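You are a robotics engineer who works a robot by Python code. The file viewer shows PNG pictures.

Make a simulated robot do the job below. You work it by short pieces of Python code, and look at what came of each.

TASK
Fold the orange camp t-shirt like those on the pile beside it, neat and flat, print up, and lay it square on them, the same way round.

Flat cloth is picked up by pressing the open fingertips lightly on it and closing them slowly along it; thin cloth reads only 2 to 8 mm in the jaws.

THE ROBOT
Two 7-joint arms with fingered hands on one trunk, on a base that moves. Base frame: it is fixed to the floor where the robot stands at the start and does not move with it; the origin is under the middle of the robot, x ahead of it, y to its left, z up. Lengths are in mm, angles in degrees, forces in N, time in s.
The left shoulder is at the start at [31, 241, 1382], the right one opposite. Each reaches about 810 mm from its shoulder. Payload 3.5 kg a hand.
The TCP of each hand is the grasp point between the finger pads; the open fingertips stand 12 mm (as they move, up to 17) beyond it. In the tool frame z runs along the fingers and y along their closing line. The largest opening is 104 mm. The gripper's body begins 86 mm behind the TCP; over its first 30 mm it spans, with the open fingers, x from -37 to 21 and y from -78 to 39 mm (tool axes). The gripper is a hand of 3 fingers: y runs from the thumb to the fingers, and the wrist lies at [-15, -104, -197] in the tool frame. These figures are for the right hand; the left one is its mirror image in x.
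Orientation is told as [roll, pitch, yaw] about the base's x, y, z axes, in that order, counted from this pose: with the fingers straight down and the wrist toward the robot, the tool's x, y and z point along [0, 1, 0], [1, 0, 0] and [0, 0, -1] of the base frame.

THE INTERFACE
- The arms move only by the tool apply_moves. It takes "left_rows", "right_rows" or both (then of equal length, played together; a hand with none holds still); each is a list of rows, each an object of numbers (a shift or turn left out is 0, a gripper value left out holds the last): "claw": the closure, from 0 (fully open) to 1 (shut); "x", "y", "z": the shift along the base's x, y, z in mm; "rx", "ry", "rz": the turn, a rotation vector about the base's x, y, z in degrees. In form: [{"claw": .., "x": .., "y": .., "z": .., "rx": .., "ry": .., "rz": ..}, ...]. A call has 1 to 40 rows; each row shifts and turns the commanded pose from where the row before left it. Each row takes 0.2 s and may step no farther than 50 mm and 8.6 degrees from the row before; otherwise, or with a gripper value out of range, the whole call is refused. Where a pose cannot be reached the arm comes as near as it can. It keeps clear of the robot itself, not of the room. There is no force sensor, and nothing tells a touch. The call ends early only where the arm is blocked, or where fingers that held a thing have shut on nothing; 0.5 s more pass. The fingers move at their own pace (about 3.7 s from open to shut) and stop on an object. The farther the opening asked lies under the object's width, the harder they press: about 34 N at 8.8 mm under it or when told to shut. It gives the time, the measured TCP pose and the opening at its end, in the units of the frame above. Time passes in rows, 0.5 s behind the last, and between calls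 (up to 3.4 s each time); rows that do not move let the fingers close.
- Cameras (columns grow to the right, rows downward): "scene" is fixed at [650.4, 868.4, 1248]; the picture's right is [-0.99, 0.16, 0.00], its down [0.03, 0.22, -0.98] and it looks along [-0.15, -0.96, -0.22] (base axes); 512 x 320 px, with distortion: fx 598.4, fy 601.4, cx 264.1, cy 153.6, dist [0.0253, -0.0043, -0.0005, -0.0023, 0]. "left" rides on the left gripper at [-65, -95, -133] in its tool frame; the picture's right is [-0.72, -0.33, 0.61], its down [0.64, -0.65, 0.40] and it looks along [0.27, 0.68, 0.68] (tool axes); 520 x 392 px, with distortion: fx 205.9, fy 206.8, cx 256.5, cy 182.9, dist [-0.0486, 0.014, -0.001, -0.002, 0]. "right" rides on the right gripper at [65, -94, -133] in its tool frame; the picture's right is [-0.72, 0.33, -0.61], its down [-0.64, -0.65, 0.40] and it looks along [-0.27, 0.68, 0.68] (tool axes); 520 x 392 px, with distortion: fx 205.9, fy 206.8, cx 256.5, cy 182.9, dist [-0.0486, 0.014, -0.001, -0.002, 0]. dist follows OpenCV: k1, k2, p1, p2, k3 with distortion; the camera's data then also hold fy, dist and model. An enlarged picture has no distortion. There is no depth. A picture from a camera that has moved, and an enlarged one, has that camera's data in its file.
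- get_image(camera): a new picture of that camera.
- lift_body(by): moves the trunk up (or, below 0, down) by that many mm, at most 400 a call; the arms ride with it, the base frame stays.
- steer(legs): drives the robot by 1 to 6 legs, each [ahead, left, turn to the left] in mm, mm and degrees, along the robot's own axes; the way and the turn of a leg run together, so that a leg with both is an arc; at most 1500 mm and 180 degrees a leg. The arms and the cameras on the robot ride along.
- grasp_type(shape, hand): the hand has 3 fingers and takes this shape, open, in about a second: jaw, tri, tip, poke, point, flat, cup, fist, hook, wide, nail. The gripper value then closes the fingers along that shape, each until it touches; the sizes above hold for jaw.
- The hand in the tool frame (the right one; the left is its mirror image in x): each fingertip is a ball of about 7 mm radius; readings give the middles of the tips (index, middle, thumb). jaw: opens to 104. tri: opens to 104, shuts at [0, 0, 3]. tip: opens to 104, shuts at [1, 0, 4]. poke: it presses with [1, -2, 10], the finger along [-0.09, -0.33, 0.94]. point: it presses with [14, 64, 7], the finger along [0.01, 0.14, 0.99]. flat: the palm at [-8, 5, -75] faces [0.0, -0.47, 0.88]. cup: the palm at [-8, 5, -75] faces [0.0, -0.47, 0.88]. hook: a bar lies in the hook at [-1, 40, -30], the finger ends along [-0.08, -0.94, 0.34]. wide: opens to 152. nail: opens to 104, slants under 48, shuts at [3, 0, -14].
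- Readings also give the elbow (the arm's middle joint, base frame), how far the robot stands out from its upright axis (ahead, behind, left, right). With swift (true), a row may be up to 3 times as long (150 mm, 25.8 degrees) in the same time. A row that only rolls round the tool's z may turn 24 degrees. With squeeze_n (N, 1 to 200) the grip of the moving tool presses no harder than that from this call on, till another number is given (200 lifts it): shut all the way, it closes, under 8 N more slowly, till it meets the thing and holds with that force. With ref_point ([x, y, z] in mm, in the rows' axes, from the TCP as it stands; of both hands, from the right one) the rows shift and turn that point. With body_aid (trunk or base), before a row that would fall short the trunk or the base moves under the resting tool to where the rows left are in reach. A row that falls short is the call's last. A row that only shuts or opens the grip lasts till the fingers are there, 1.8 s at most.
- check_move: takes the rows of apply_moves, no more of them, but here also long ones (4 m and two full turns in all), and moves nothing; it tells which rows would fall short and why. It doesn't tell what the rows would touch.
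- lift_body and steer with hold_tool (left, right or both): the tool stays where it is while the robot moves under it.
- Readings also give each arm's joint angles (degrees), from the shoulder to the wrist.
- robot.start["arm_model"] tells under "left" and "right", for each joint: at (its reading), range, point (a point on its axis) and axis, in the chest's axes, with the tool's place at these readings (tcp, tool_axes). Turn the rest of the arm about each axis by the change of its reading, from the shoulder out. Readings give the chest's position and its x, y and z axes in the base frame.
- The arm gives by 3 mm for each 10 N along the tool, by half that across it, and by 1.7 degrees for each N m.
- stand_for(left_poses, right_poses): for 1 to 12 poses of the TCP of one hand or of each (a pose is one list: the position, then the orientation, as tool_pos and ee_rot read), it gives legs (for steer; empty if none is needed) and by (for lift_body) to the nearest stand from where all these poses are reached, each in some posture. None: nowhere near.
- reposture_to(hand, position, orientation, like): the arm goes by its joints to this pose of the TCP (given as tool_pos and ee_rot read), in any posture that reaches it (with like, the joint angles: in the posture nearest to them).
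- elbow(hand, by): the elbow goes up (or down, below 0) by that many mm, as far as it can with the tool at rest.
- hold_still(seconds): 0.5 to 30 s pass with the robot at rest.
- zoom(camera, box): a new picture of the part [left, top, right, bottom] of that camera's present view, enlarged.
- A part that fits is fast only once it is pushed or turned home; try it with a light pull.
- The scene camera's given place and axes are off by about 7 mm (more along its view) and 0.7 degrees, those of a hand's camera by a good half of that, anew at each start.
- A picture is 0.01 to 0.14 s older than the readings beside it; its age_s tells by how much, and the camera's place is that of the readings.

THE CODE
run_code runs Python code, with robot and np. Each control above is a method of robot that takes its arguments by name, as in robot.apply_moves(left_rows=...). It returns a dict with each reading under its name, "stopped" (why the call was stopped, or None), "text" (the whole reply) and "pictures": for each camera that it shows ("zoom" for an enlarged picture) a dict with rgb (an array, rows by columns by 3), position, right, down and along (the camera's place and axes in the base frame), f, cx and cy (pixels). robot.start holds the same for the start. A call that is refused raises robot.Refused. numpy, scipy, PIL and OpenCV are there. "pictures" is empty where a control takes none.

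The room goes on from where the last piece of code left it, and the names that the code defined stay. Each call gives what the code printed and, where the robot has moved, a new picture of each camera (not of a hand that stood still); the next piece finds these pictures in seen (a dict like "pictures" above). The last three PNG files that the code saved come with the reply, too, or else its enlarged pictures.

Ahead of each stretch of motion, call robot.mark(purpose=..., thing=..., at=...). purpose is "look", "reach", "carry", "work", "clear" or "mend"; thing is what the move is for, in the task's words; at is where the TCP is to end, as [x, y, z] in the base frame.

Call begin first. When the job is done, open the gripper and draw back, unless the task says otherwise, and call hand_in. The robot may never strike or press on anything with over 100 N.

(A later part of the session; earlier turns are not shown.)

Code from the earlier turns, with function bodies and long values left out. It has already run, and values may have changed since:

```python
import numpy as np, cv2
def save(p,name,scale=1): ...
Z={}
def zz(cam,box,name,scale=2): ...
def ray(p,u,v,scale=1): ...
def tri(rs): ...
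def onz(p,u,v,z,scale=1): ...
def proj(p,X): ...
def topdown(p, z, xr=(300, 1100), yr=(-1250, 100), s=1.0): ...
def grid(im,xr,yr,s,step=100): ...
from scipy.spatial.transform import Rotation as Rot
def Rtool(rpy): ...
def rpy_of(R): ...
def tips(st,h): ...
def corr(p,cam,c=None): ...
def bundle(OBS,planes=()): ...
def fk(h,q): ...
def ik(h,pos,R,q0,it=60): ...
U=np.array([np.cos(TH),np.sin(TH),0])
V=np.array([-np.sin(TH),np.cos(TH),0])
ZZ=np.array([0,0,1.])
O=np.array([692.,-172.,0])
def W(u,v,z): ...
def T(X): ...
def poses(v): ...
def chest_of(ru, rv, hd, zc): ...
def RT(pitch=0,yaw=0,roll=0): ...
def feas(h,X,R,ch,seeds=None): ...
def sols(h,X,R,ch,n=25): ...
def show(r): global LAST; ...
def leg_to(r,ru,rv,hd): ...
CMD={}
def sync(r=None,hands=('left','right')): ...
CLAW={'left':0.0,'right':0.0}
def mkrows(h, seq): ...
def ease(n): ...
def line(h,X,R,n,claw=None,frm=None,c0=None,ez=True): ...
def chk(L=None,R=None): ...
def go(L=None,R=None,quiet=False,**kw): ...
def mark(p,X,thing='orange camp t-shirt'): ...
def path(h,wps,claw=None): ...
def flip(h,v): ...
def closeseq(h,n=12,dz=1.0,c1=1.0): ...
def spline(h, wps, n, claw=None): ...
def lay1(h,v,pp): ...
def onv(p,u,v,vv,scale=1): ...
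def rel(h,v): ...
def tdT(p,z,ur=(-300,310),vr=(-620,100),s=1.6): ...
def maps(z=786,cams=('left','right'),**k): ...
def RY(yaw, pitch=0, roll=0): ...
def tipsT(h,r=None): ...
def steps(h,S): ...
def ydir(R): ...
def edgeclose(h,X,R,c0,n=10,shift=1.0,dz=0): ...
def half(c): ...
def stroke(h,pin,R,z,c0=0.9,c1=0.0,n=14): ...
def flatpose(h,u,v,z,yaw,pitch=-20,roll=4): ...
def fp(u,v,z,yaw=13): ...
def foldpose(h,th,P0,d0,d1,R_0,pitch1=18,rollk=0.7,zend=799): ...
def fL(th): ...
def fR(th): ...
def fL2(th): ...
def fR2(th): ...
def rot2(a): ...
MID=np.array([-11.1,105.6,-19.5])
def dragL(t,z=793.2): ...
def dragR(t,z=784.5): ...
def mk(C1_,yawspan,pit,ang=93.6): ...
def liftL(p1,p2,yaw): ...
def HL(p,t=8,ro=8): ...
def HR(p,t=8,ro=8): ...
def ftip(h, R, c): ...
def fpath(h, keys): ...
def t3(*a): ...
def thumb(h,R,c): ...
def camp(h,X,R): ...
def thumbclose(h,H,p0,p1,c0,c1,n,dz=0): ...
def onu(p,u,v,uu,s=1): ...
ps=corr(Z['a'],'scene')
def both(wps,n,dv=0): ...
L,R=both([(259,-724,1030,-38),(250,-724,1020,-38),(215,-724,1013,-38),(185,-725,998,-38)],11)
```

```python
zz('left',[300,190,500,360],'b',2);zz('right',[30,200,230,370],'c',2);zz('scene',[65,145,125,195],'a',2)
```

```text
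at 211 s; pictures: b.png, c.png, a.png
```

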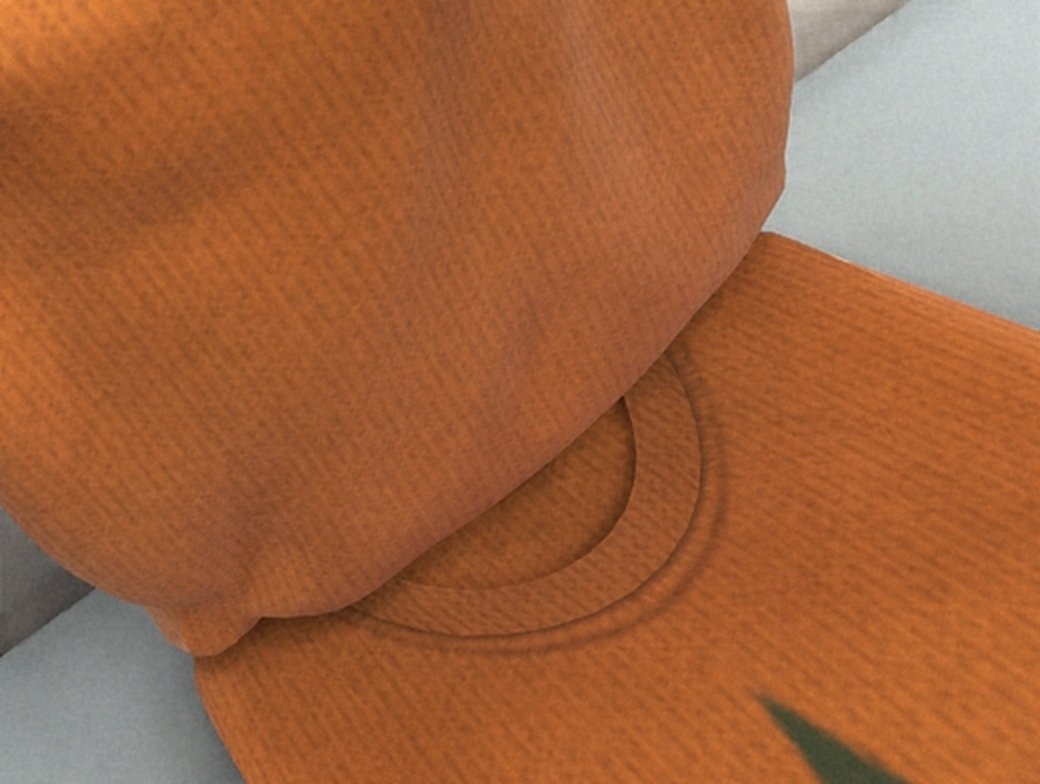

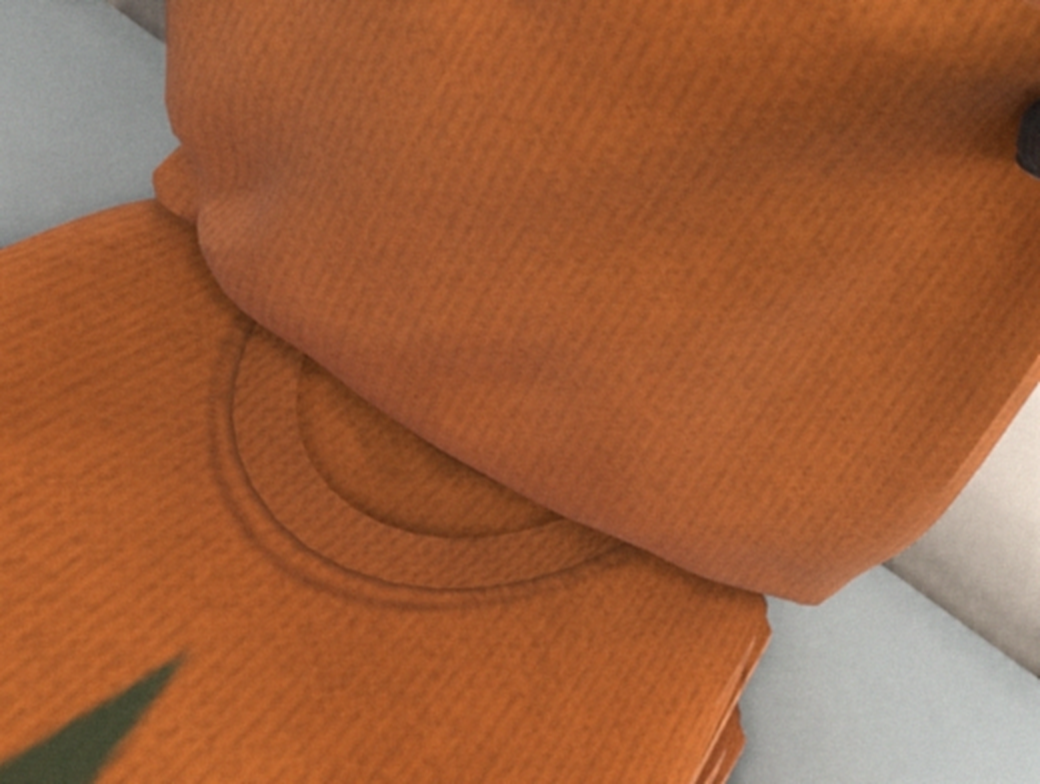

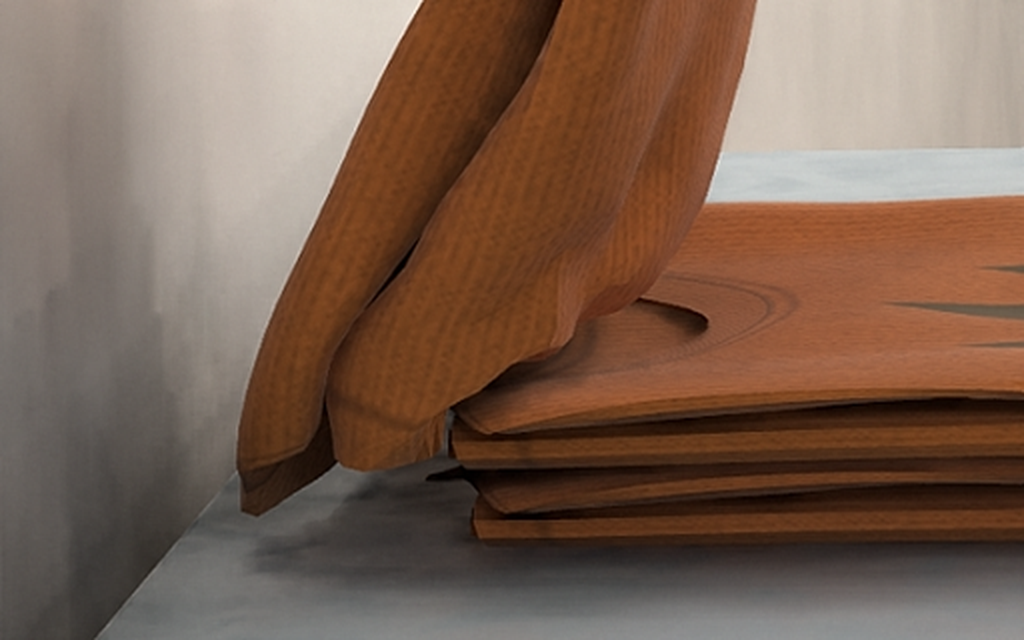

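```python
L,R=both([(138,-726,970,-39),(82,-727,918,-41)],8)
c=chk(L,R)
r=go(L,R)
zz('scene',[65,110,195,200],'a',2)
```

```text
every row is in reach
left fingertips at the last pose, as now bent (base frame): [[736.0, -840.0, 921.0], [741.0, -823.0, 920.0], [722.0, -831.0, 909.0]]
right fingertips at the last pose, as now bent (base frame): [[732.0, -966.0, 922.0], [735.0, -983.0, 921.0], [717.0, -972.0, 911.0]]
t 213.2 stopped None base [127.5, -835.1, -3.5] chest [162.9, -836.8, 1242.1]
left T [  80.3 -655.7  917.7] rot [-8.1, -41.1, -11.6] gap 8.4 tips [[-6.4, 8.6, 4.7], [11.5, 9.6, 3.6], [-1.6, -11.1, 2.2]] q [31.9, 16.5, -48.4, 91.8, -29.5, -37.3, 67.1] elb [348.0, -542.0, 983.0]
right T [  82.  -798.   917.9] rot [7.9, -41.0, 4.4] gap 7.3 tips [[5.7, 9.8, 3.8], [-11.4, 11.1, 4.2], [1.4, -10.0, 1.7]] q [39.2, 31.7, -59.7, 95.9, -28.9, -38.4, 83.7] elb [320.0, -1225.0, 1023.0]
left err [-0.7  0.3 -0.3]
right err [-1.   0.  -0.1]
at 213 s; pictures: scene, right, left, a.png
```

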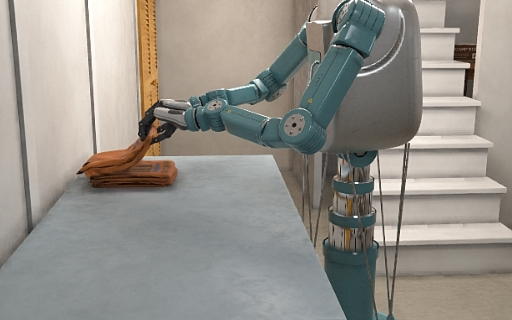

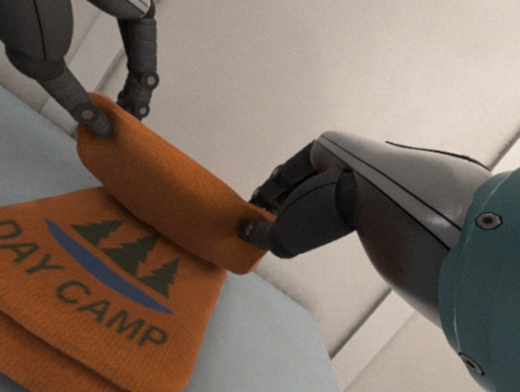

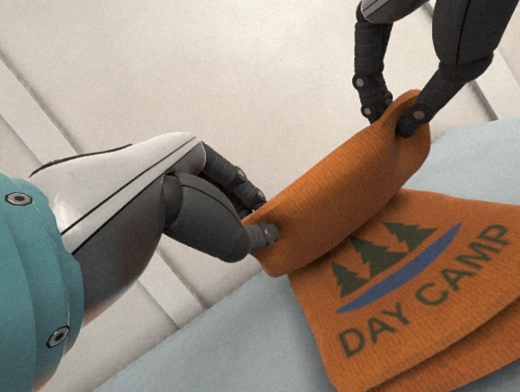

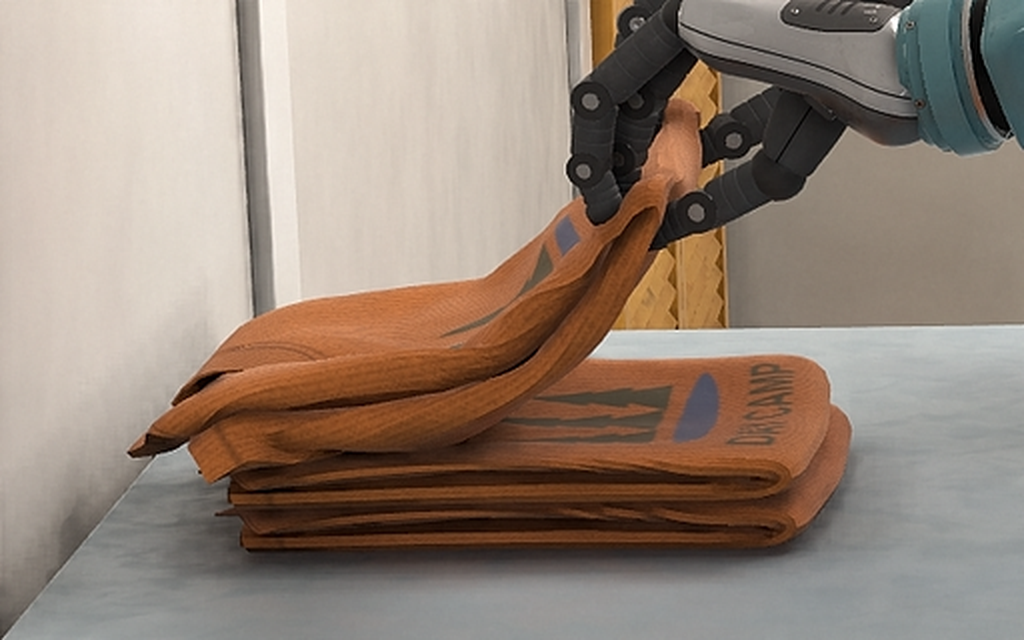

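```python
ps=corr(Z['a'],'scene')
print('tip',onv(ps,128,455,-668,2),'shoulder',onv(ps,150,437,-630,2),'hem',onv(ps,190,447,-630,2),onv(ps,208,483,-630,2),'pile fold',onv(ps,793,478,-635,2),onv(ps,830,390,-800,2),'pile hem',onv(ps,229,490,-630,2),'top',onv(ps,400,368,-630,2))
maps(817,ur=(-40,200),vr=(-880,-570),s=3)
```

```text
tip [ 286.6 -668.   816.1] shoulder [ 269.  -630.   832.9] hem [ 254.  -630.   828.6] [ 248. -630.  814.] pile fold [  22.4 -635.   810.9] [  17.9 -800.   806.3] pile hem [ 240.1 -630.   811.1] top [ 172.2 -630.   859. ]
at 214 s; pictures: m_left.png, m_right.png
```

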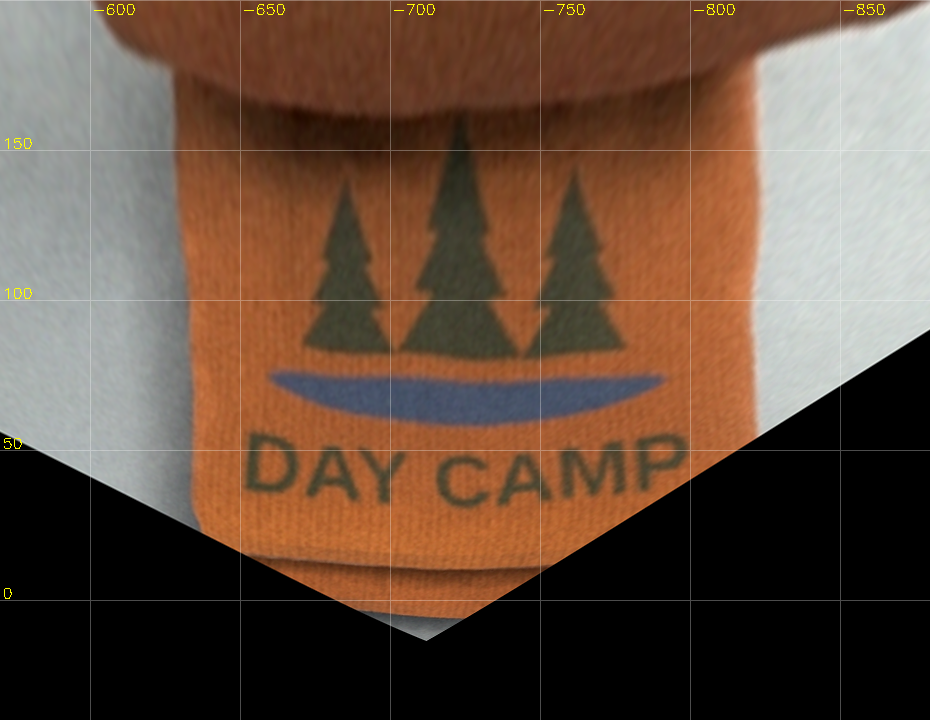

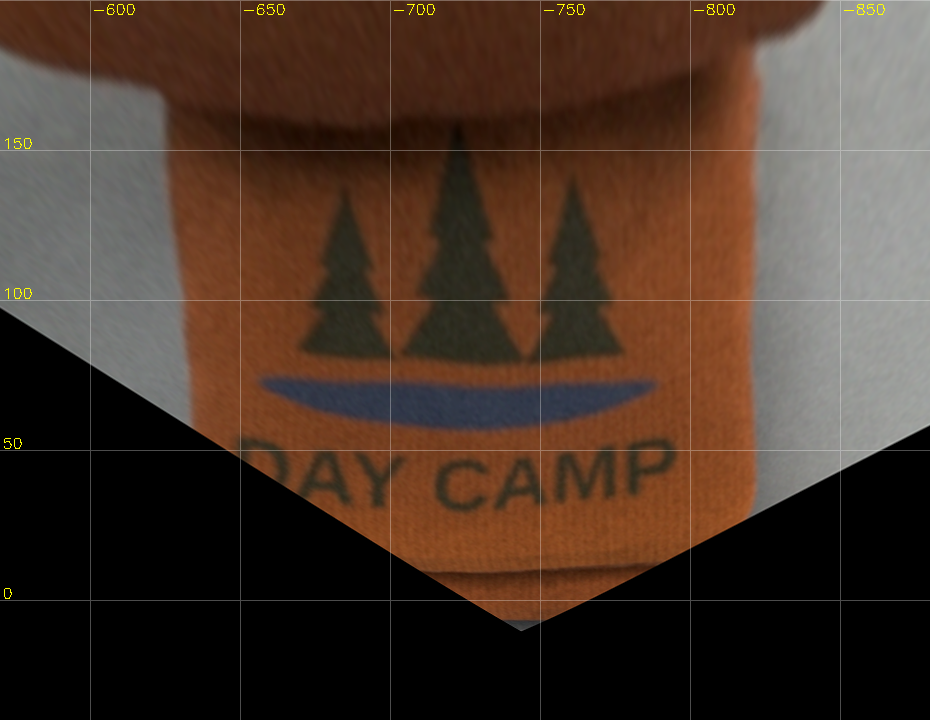

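```python
L,R=both([(52,-727.5,876,-44),(36,-728,850,-45),(30,-728,840,-45)],8)
c=chk(L,R)
if 'every row' in c['text']:
    r=go(L,R)
    zz('scene',[70,125,200,205],'a',2)
    ps=corr(Z['a'],'scene')
```

```text
every row is in reach
left fingertips at the last pose, as now bent (base frame): [[684.0, -837.0, 843.0], [689.0, -821.0, 843.0], [671.0, -829.0, 831.0]]
right fingertips at the last pose, as now bent (base frame): [[679.0, -964.0, 845.0], [683.0, -980.0, 844.0], [665.0, -970.0, 833.0]]
t 215.5 stopped None base [127.5, -835.1, -3.5] chest [162.8, -836.8, 1241.9]
left T [  27.7 -656.3  840. ] rot [-7.7, -44.8, -11.9] gap 8.4 tips [[-6.4, 8.6, 4.7], [11.5, 9.6, 3.6], [-1.6, -11.1, 2.2]] q [17.5, 13.1, -44.7, 86.2, -63.5, -27.5, 89.6] elb [281.0, -554.0, 952.0]
right T [  30.3 -798.3  840.4] rot [7.9, -45.0, 4.5] gap 7.3 tips [[5.7, 9.8, 3.8], [-11.4, 11.1, 4.2], [1.4, -10.0, 1.7]] q [23.6, 28.1, -55.2, 90.1, -61.8, -33.1, 104.2] elb [261.0, -1205.0, 981.0]
left err [-1.3  0.7  0. ]
right err [-0.7  0.7  0.4]
at 216 s; pictures: scene, right, left, a.png
```

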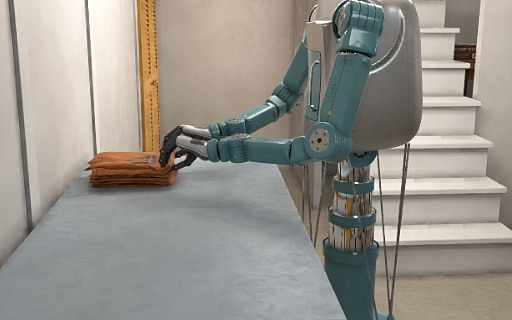

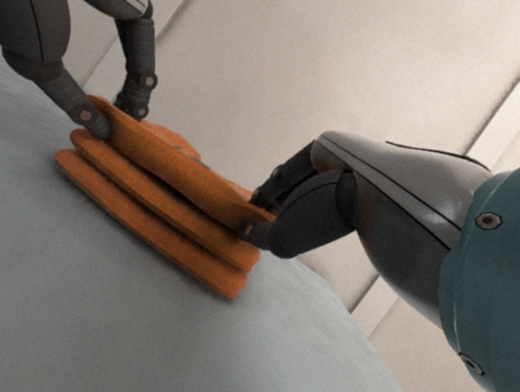

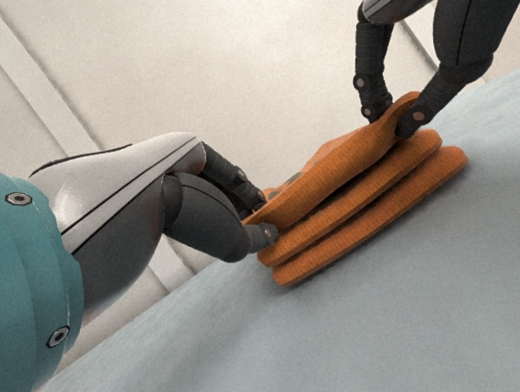

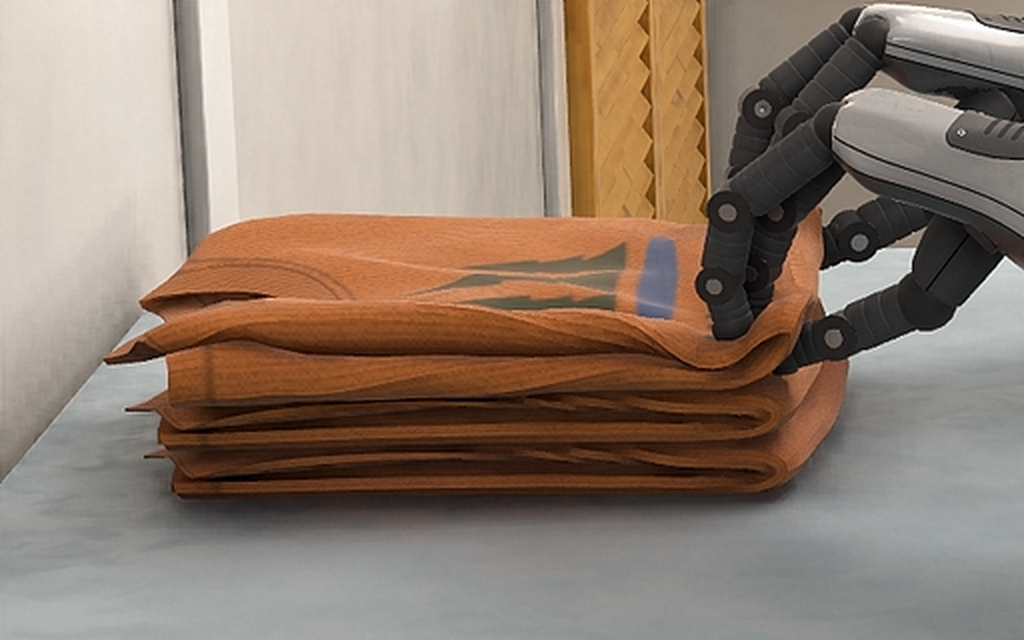

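```python
zz('left',[230,70,490,300],'b',2);zz('right',[40,80,300,310],'c',2)
print('tip',onv(ps,104,360,-668,2),'sh',onv(ps,135,345,-630,2),'hem',onv(ps,168,375,-630,2),'fold',onv(ps,805,325,-635,2),'top',onv(ps,300,303,-635,2),'topF',onv(ps,300,214,-815,2))
```

```text
tip [ 265.9 -668.   827.1] sh [ 246.6 -630.   841.8] hem [ 235.8 -630.   830.8] fold [  14.  -635.   844.3] top [ 189.9 -635.   854.9] topF [ 220.  -815.   847.6]
at 220 s; pictures: b.png, c.png
```

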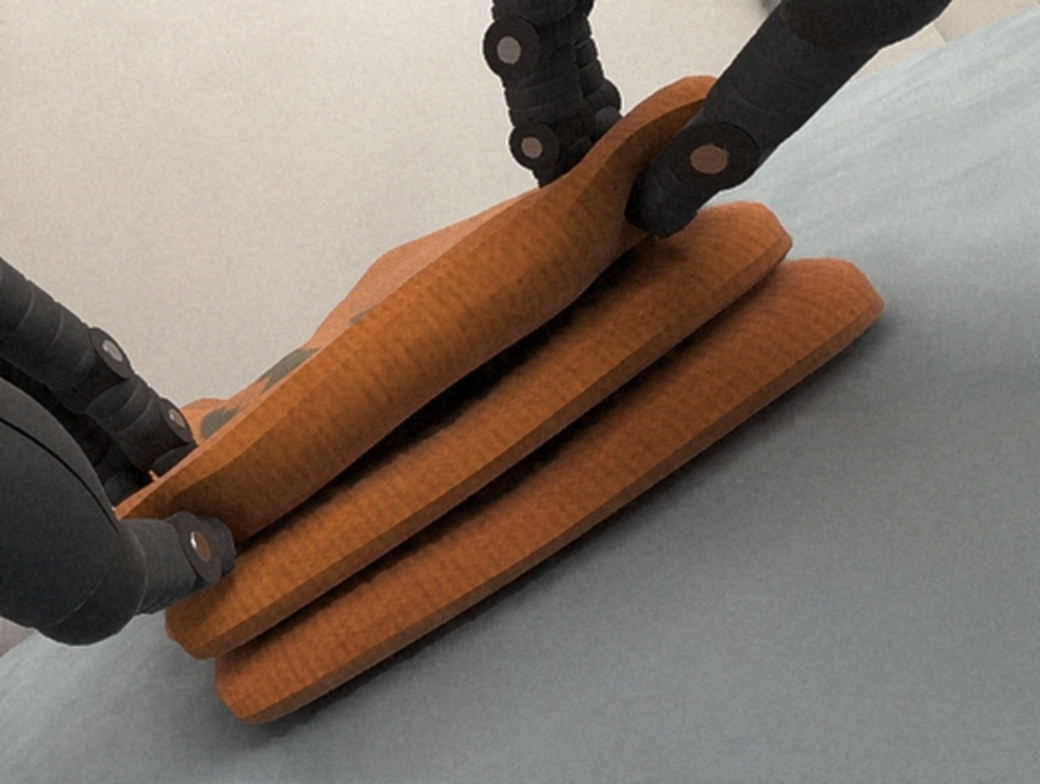

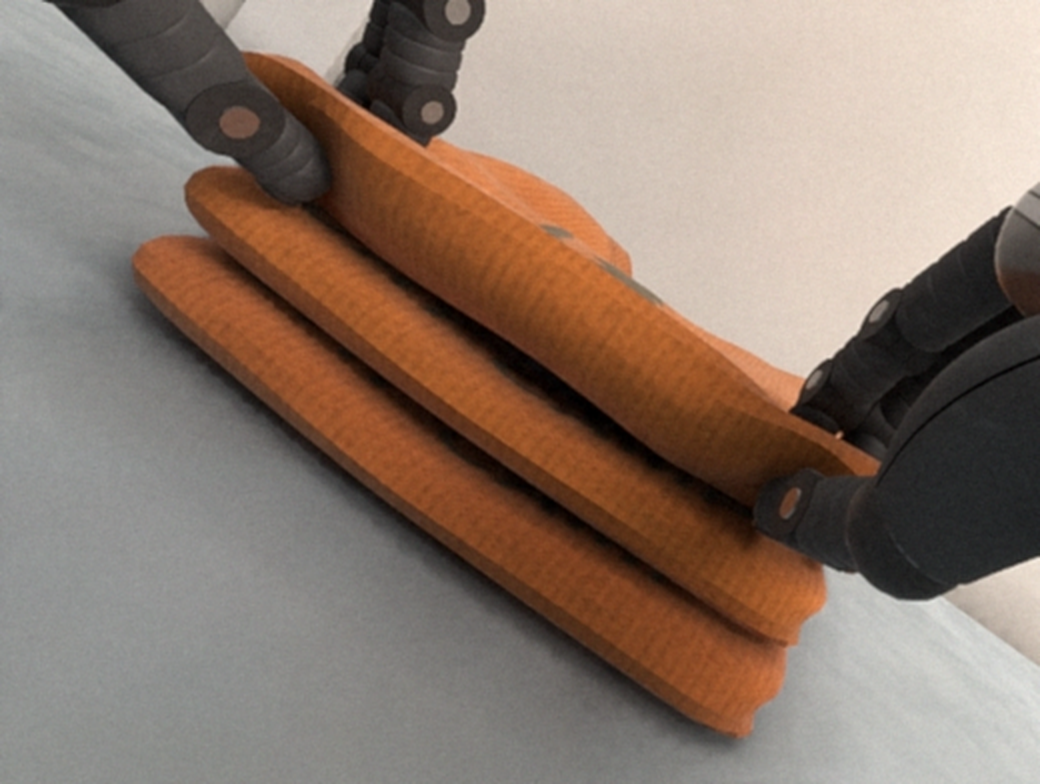

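```python
def both2(keys):
    out=[]
    for h,H,s in (('left',HL,1),('right',HR,-1)):
        X,R=CMD[h];c=min(CLAW[h],0.93);S=[]
        for n,(u,v,z,p),c1 in keys:
            X1,R1=W(u-s,v+71*s,z),H(p)
            S+=line(h,X1,R1,n,c1,frm=(X,R),c0=c,ez=False);X,R,c=X1,R1,c1
        out.append(S)
    return out
L,R=both2([(4,(24,-728,844,-44),0.72),(4,(6,-728,851,-42),0.5),(3,(-22,-728,866,-38),0.42)])
for s in L: print(T(s[0]+thumb('left',s[1],s[2])).round(),T(s[0]+ftip('left',s[1],s[2])).round())
c=chk(L,R)
mark('clear',W(-22,-728,866))
if 'every row' in c['text']:
    r=go(L,R)
    zz('scene',[70,125,200,205],'a',2)
```

```text
[  19. -656.  829.] [  40. -657.  848.]
[  16. -656.  828.] [  41. -657.  850.]
[  12. -656.  827.] [  41. -657.  853.]
[   9. -655.  827.] [  42. -658.  856.]
[   2. -655.  826.] [  39. -658.  860.]
[  -5. -655.  826.] [  37. -658.  863.]
[ -11. -654.  826.] [  35. -659.  867.]
[ -18. -654.  826.] [  33. -659.  870.]
[ -29. -654.  831.] [  25. -659.  875.]
[ -40. -654.  836.] [  17. -659.  880.]
[ -51. -653.  841.] [   9. -660.  886.]
every row is in reach
left fingertips at the last pose, as now bent (base frame): [[633.0, -834.0, 868.0], [638.0, -817.0, 868.0], [618.0, -825.0, 858.0]]
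right fingertips at the last pose, as now bent (base frame): [[628.0, -960.0, 870.0], [631.0, -977.0, 868.0], [613.0, -967.0, 859.0]]
t 222.3 stopped None base [127.5, -835.1, -3.5] chest [162.7, -836.8, 1242.4]
left T [ -24.3 -656.3  866. ] rot [-8.2, -38.2, -11.5] gap 59.5 tips [[-5.6, 37.2, 3.3], [11.3, 36.7, 3.7], [0.0, -37.7, 3.2]] q [15.1, 19.8, -49.6, 104.5, -41.3, -41.2, 71.1] elb [267.0, -520.0, 956.0]
right T [ -22.2 -798.9  866.9] rot [7.8, -38.0, 4.4] gap 59.8 tips [[6.7, 37.1, 3.8], [-10.3, 37.0, 3.5], [0.2, -38.0, 3.5]] q [23.0, 36.2, -59.4, 108.8, -40.1, -44.6, 86.9] elb [249.0, -1241.0, 998.0]
left err [-1.3  0.7  0. ]
right err [-1.2  0.1  0.9]
at 222 s; pictures: scene, right, left, a.png
```

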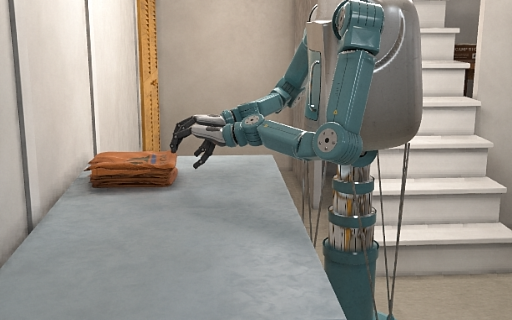

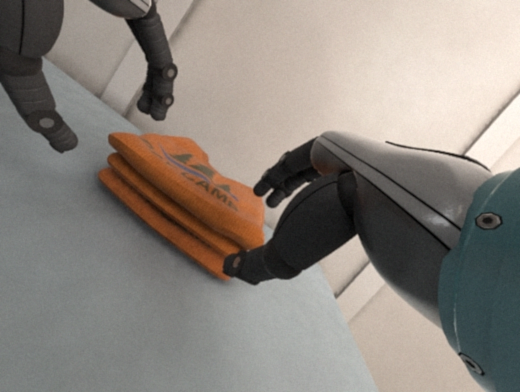

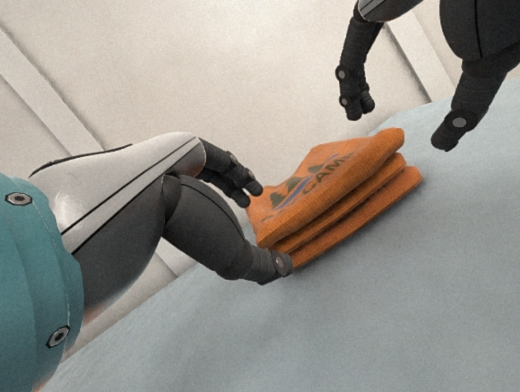

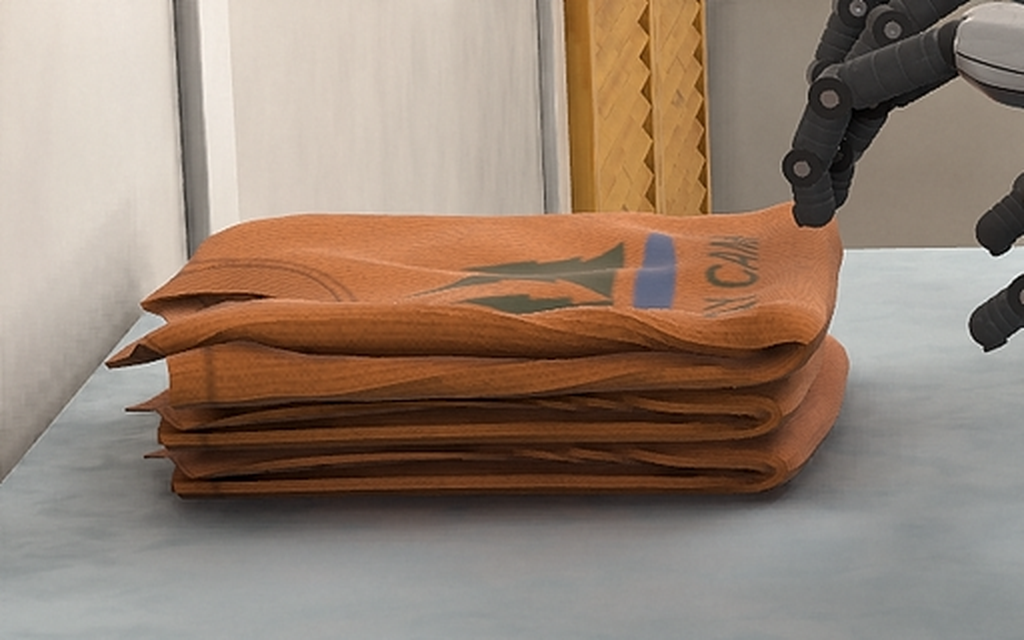

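```python
L=spline('left',[(W(-5,-648,925),HL(-24)),(W(70,-632,975),HL(-4))],9,0.42);R=spline('right',[(W(-5,-806,925),HR(-24)),(W(70,-820,975),HR(-4))],9,0.42)
print(steps('left',L));c=chk(L,R)
mark('reach',W(70,-726,860))
if 'every row' in c['text']:
    r=go(L,R)
    zz('scene',[80,135,190,200],'a',2);maps(845,ur=(-30,310),vr=(-890,-560),s=2.8)
```

```text
(np.float64(20.389868197887314), np.float64(4.707155739248562))
every row is in reach
left fingertips at the last pose, as now bent (base frame): [[755.0, -821.0, 974.0], [759.0, -804.0, 972.0], [683.0, -800.0, 969.0]]
right fingertips at the last pose, as now bent (base frame): [[745.0, -985.0, 975.0], [746.0, -1002.0, 972.0], [670.0, -997.0, 970.0]]
t 224.5 stopped None base [127.5, -835.1, -3.5] chest [162.6, -836.8, 1242.1]
left T [  68.9 -631.8  975.3] rot [-8.2, -3.9, -11.7] gap 59.5 tips [[-5.6, 37.2, 3.3], [11.3, 36.7, 3.7], [0.0, -37.7, 3.2]] q [53.8, 15.1, -43.0, 91.1, 25.4, -78.8, 39.1] elb [435.0, -552.0, 1057.0]
right T [  68.4 -819.3  975.8] rot [8.1, -4.0, 4.3] gap 59.8 tips [[6.7, 37.1, 3.8], [-10.3, 37.0, 3.5], [0.2, -38.0, 3.5]] q [62.8, 32.3, -58.1, 95.2, 39.5, -69.1, 48.0] elb [392.0, -1233.0, 1107.0]
left err [-1.1  0.2  0.3]
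right err [-1.6  0.7  0.8]
at 225 s; pictures: scene, right, left, a.png, m_left.png, m_right.png
```

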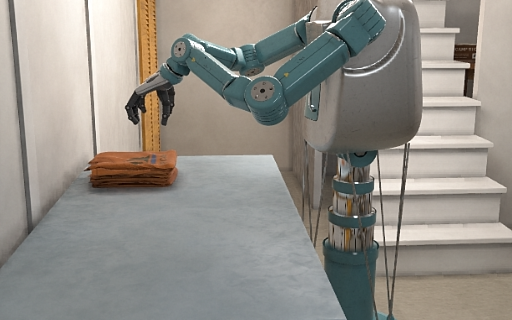

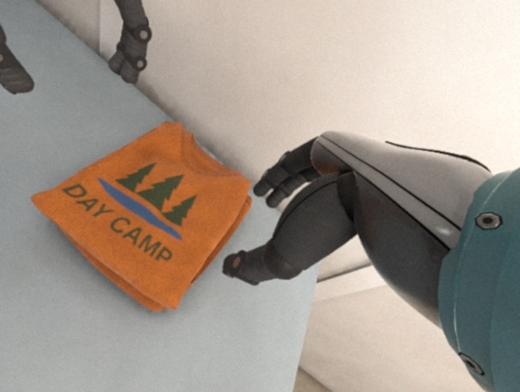

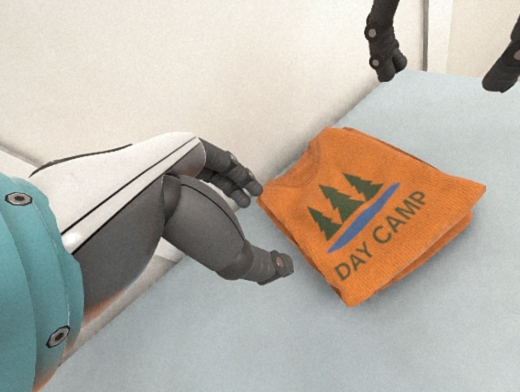

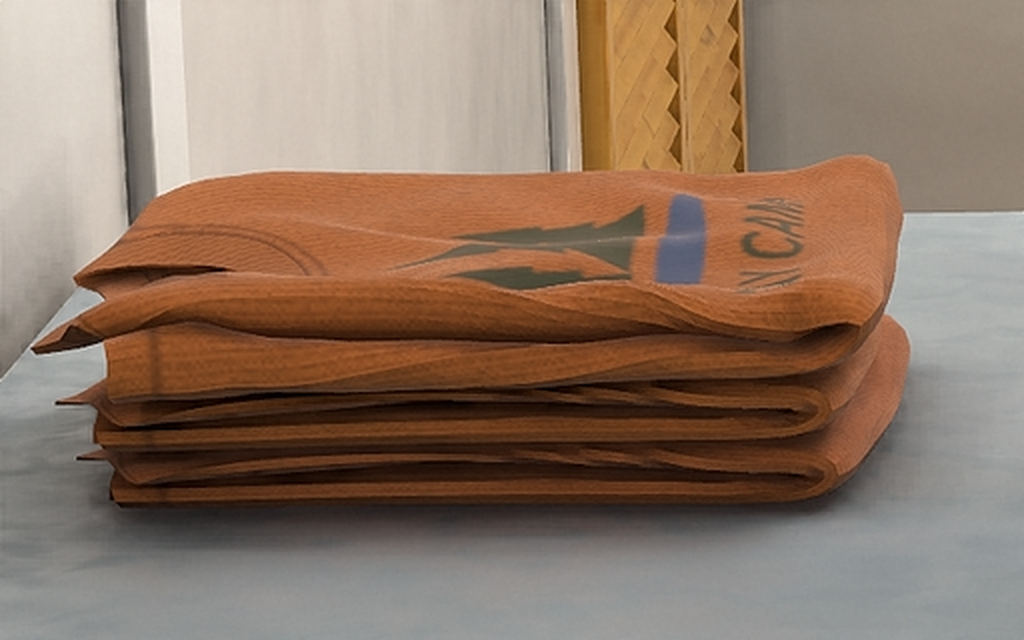

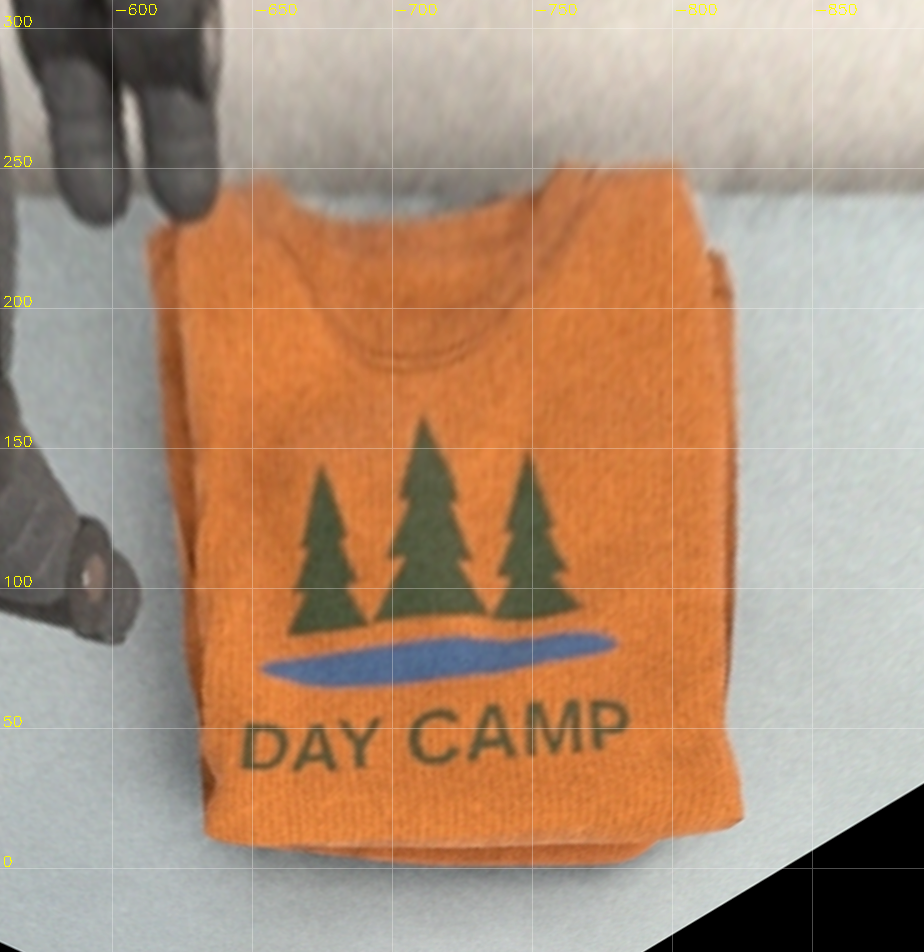

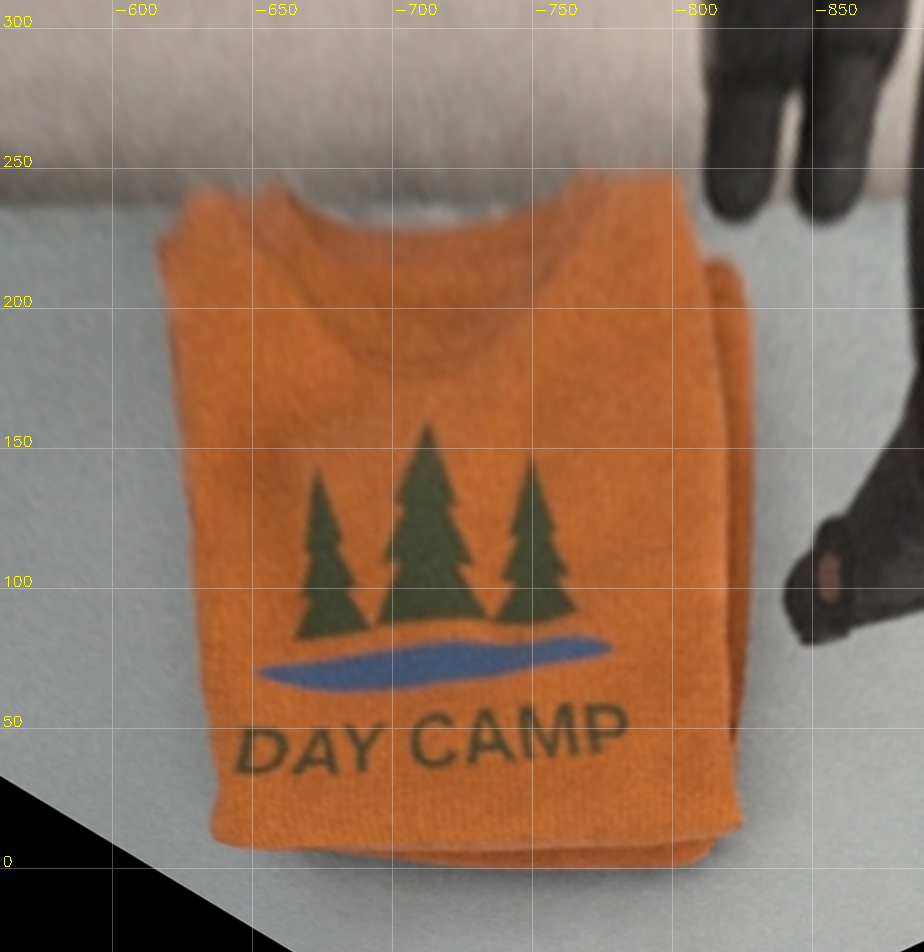

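```python
a=zz('left',[250,115,495,315],'b',2);b=zz('right',[20,110,265,320],'c',2)
pl=corr(a,'left');pr=corr(b,'right')
from scipy.ndimage import uniform_filter, gaussian_filter
def rect(p,z,us,vs):
    Vv,Uu=np.meshgrid(vs,us);Pw=O+Uu.reshape(-1,1)*U+Vv.reshape(-1,1)*V+z*ZZ
    uv=proj(p,Pw).astype(np.float32)
    g=p['rgb'].astype(np.float32).mean(2)
    return cv2.remap(g,uv[:,0].reshape(Uu.shape),uv[:,1].reshape(Uu.shape),cv2.INTER_LINEAR)
us=np.arange(280,-10,-1.0);vs=np.arange(-600,-850,-1.0);zs=np.arange(815,875,1.0);sc=[]
for z in zs:
    A=rect(pl,z,us,vs);B=rect(pr,z,us,vs)
    A=gaussian_filter(A,.7)-gaussian_filter(A,4);B=gaussian_filter(B,.7)-gaussian_filter(B,4)
    sc.append(uniform_filter(A*B,17)/np.sqrt(uniform_filter(A*A,17)*uniform_filter(B*B,17)+1e-6))
sc=np.array(sc);zb=zs[sc.argmax(0)];cb=sc.max(0)
print('      ',' '.join('%5d'%v for v in range(-630,-831,-20)))
for u in range(250,0,-20):
    print('%5d '%u,' '.join(('%5d'%zb[280-u,-600-v] if cb[280-u,-600-v]>0.5 else '    .') for v in range(-630,-831,-20)))
```

```text
-630  -650  -670  -690  -710  -730  -750  -770  -790  -810  -830
  250      .     .   874   824   843   843   828     .     .   873     .
  230      .     .   846   842   862   862   833   841   851     .   833
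  210    849   853   851   862   821     .   838     .     .   844   833
  190    846     .   847   843   850   834   844   844     .   845   836
  170    844     .     .     .   839     .     .   844     .     .   839
  150    843   844   845     .   842   844   841     .   823   844   841
  130    837   843   846   847   846   845   841   844   846   842   840
  110      .     .   840   846   846   844   840   843     .   843   840
   90    835     .   837   815   823   845   830   847     .   844   840
   70      .   842   844   838   832   864   818   842     .     .   834
   50      .   845   841   841   843   847   848   847   844     .     .
   30      .   827   843   843   845   844   862   847   848   851     .
   10    872     .   815   815   830   819   817   815   830     .   842
at 225 s; pictures: b.png, c.png
```

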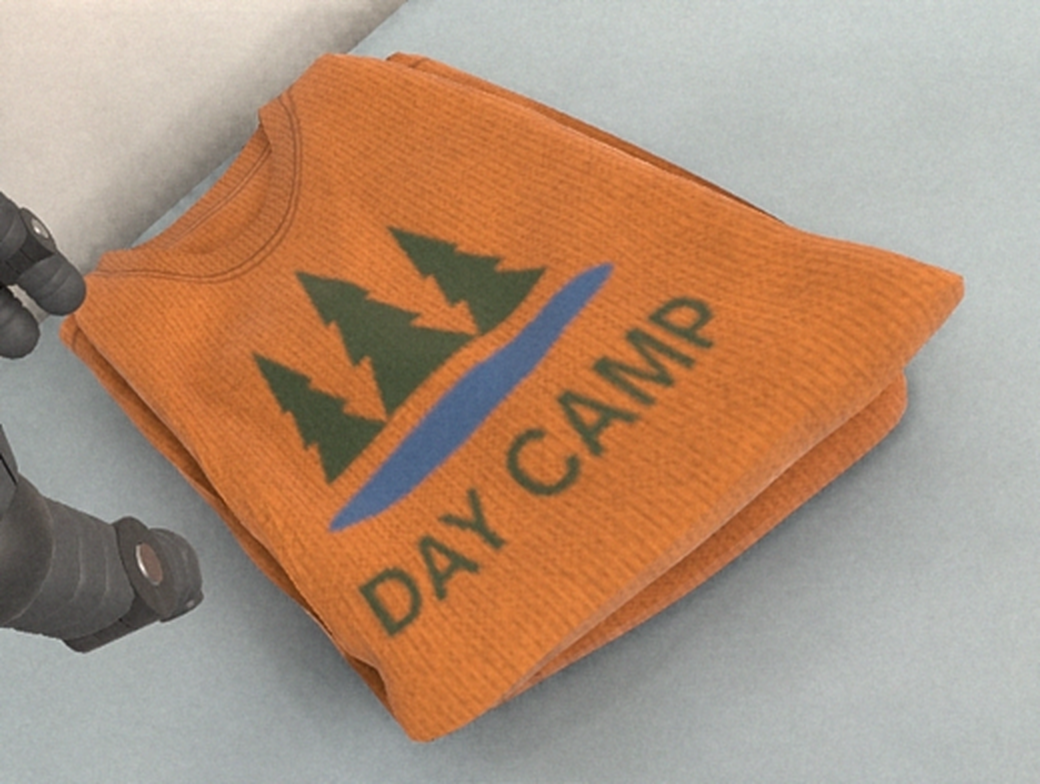

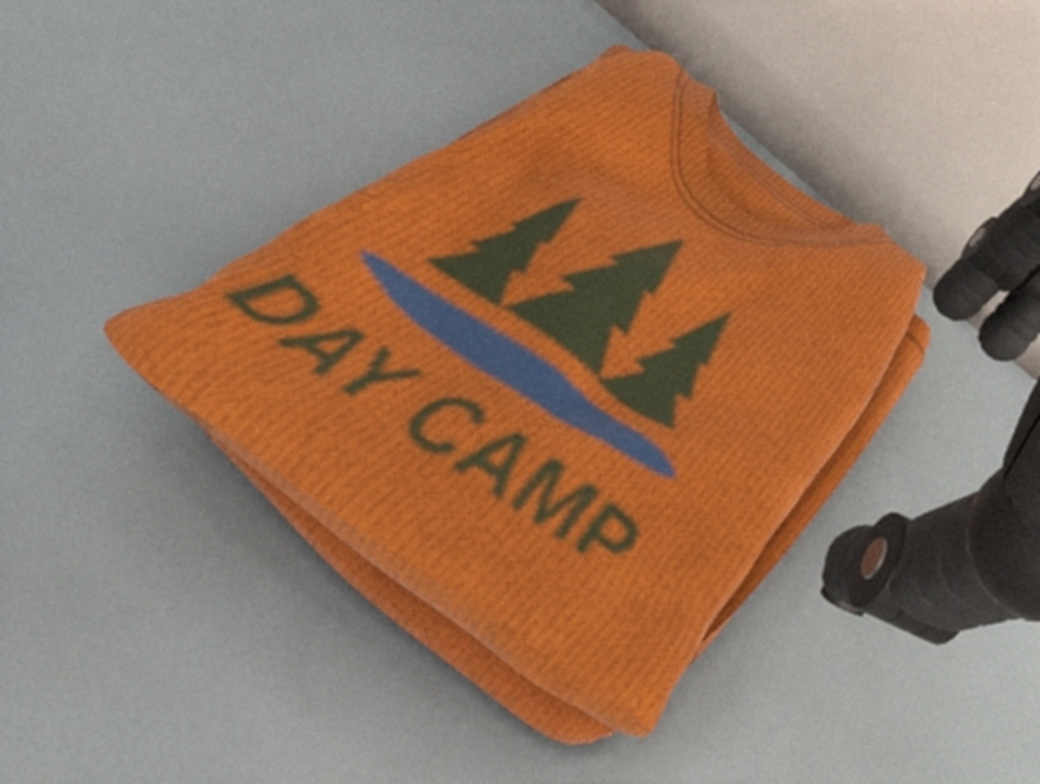

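```python
print(MID)
def fp(h,u,v,z,p,t=6):
    R=RY(-t if h=='left' else t,p,0)
    m=np.array([11.1 if h=='left' else -11.1,105.6,-19.5])
    return W(u,v,z)-R@m,R
for p_ in (-20,-24,-27):
    for h,v in (('left',-634),('right',-804)):
        X,R=fp(h,238,v,838,p_);s=-1 if h=='left' else 1
        print(p_,h,'tcp',T(X).round(),'palm',T(X+R@np.array([-8*s,5,-75])).round(),'cam',camp(h,X,R).round(),'wrist',T(X+R@np.array([-15*s,-104,-197])).round())
```

```text
[-11.1 105.6 -19.5]
-20 left tcp [ 145. -635.  784.] palm [ 125. -625.  856.] cam [   4. -686.  876.] wrist [ -18. -603.  933.]
-20 right tcp [ 145. -803.  784.] palm [ 125. -813.  856.] cam [   4. -752.  876.] wrist [ -18. -835.  933.]
-24 left tcp [ 149. -636.  777.] palm [ 124. -625.  848.] cam [   2. -686.  860.] wrist [ -24. -603.  915.]
-24 right tcp [ 149. -802.  777.] palm [ 124. -813.  848.] cam [   2. -752.  860.] wrist [ -24. -835.  915.]
-27 left tcp [ 152. -636.  773.] palm [ 123. -625.  842.] cam [   1. -686.  848.] wrist [ -27. -602.  901.]
-27 right tcp [ 152. -802.  773.] palm [ 123. -813.  842.] cam [   1. -752.  848.] wrist [ -27. -836.  901.]
at 225 s; pictures: none, as the robot has not moved
```

```python
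def fp(h,u,v,z,p,t,ro=10):
    R=HL(p,t,0) if h=='left' else HR(p,t,0)
    a=R@np.array([0,np.cos(np.radians(28)),np.sin(np.radians(28))])   # along the flat fingers
    R=Rot.from_rotvec(a*np.radians(-ro if h=='left' else ro)).as_matrix()@R
    m=np.array([11.1 if h=='left' else -11.1,105.6,-19.5])
    return W(u,v,z)-R@m,R
FL=fp('left',236,-640,836,-24,3);FR=fp('right',238,-796,836,-24,6)
for h,(X,R) in (('left',FL),('right',FR)):
    s=-1 if h=='left' else 1
    print(h,'tcp',T(X).round(),'palm',T(X+R@np.array([-8*s,5,-75])).round(),'cam',camp(h,X,R).round(),'wrist',T(X+R@np.array([-15*s,-104,-197])).round())
L=line('left',FL[0]+ZZ*40,FL[1],8);R=line('right',FR[0]+ZZ*40,FR[1],8)
print(steps('left',L));c=chk(L+[(FL[0],FL[1],None)],R+[(FR[0],FR[1],None)])
```

```text
left tcp [ 147. -658.  778.] palm [ 122. -637.  846.] cam [   4. -702.  871.] wrist [ -27. -612.  911.]
right tcp [ 148. -783.  778.] palm [ 124. -805.  846.] cam [   3. -746.  871.] wrist [ -23. -837.  911.]
(np.float64(27.225493391324076), np.float64(3.3724406106147296))
every row is in reach
left fingertips at the last pose, as now bent (base frame): [[830.0, -845.0, 790.0], [832.0, -828.0, 787.0], [761.0, -837.0, 760.0]]
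right fingertips at the last pose, as now bent (base frame): [[823.0, -957.0, 791.0], [824.0, -974.0, 788.0], [754.0, -960.0, 760.0]]
at 225 s; pictures: scene
```

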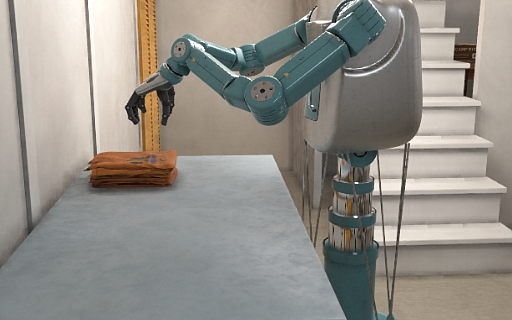

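```python
FL=fp('left',236,-643,836,-24,8);FR=fp('right',238,-793,836,-24,10)
mark('work',FL[0])
r=robot.grasp_type(shape='flat',hand='left');r=robot.grasp_type(shape='flat',hand='right');show(r)
CLAW['left']=CLAW['right']=0
for h,(X,R) in (('left',FL),('right',FR)):
    print(h,[T(X+R@np.array(t)).round() for t in r[h+'_fingertips']],'cam',camp(h,X,R).round())
zz('scene',[90,70,230,200],'a',2)
```

```text
t 226.3 stopped None base [127.5, -835.1, -3.5] chest [162.7, -836.9, 1242.1]
left T [  68.9 -631.6  974.9] rot [-8.2, -4.0, -11.6] gap 0.0 tips [[-11.7, 95.4, -24.0], [9.9, 106.2, -18.1], [-40.7, 55.3, -47.6]] q [53.7, 15.2, -43.0, 91.2, 25.3, -78.7, 39.2] elb [434.0, -552.0, 1057.0]
right T [  68.9 -819.5  975.5] rot [8.1, -4.1, 4.2] gap 95.9 tips [[11.5, 94.9, -23.2], [-10.5, 104.0, -16.3], [48.5, 51.6, -45.0]] q [62.8, 32.4, -58.1, 95.2, 39.4, -69.0, 48.1] elb [392.0, -1233.0, 1107.0]
left [array([ 222., -664.,  840.]), array([ 237., -644.,  835.]), array([ 173., -685.,  850.])] cam [  -1. -684.  871.]
right [array([ 223., -773.,  839.]), array([ 238., -792.,  833.]), array([ 170., -745.,  848.])] cam [   0. -760.  871.]
at 226 s; pictures: scene, right, left, a.png
```

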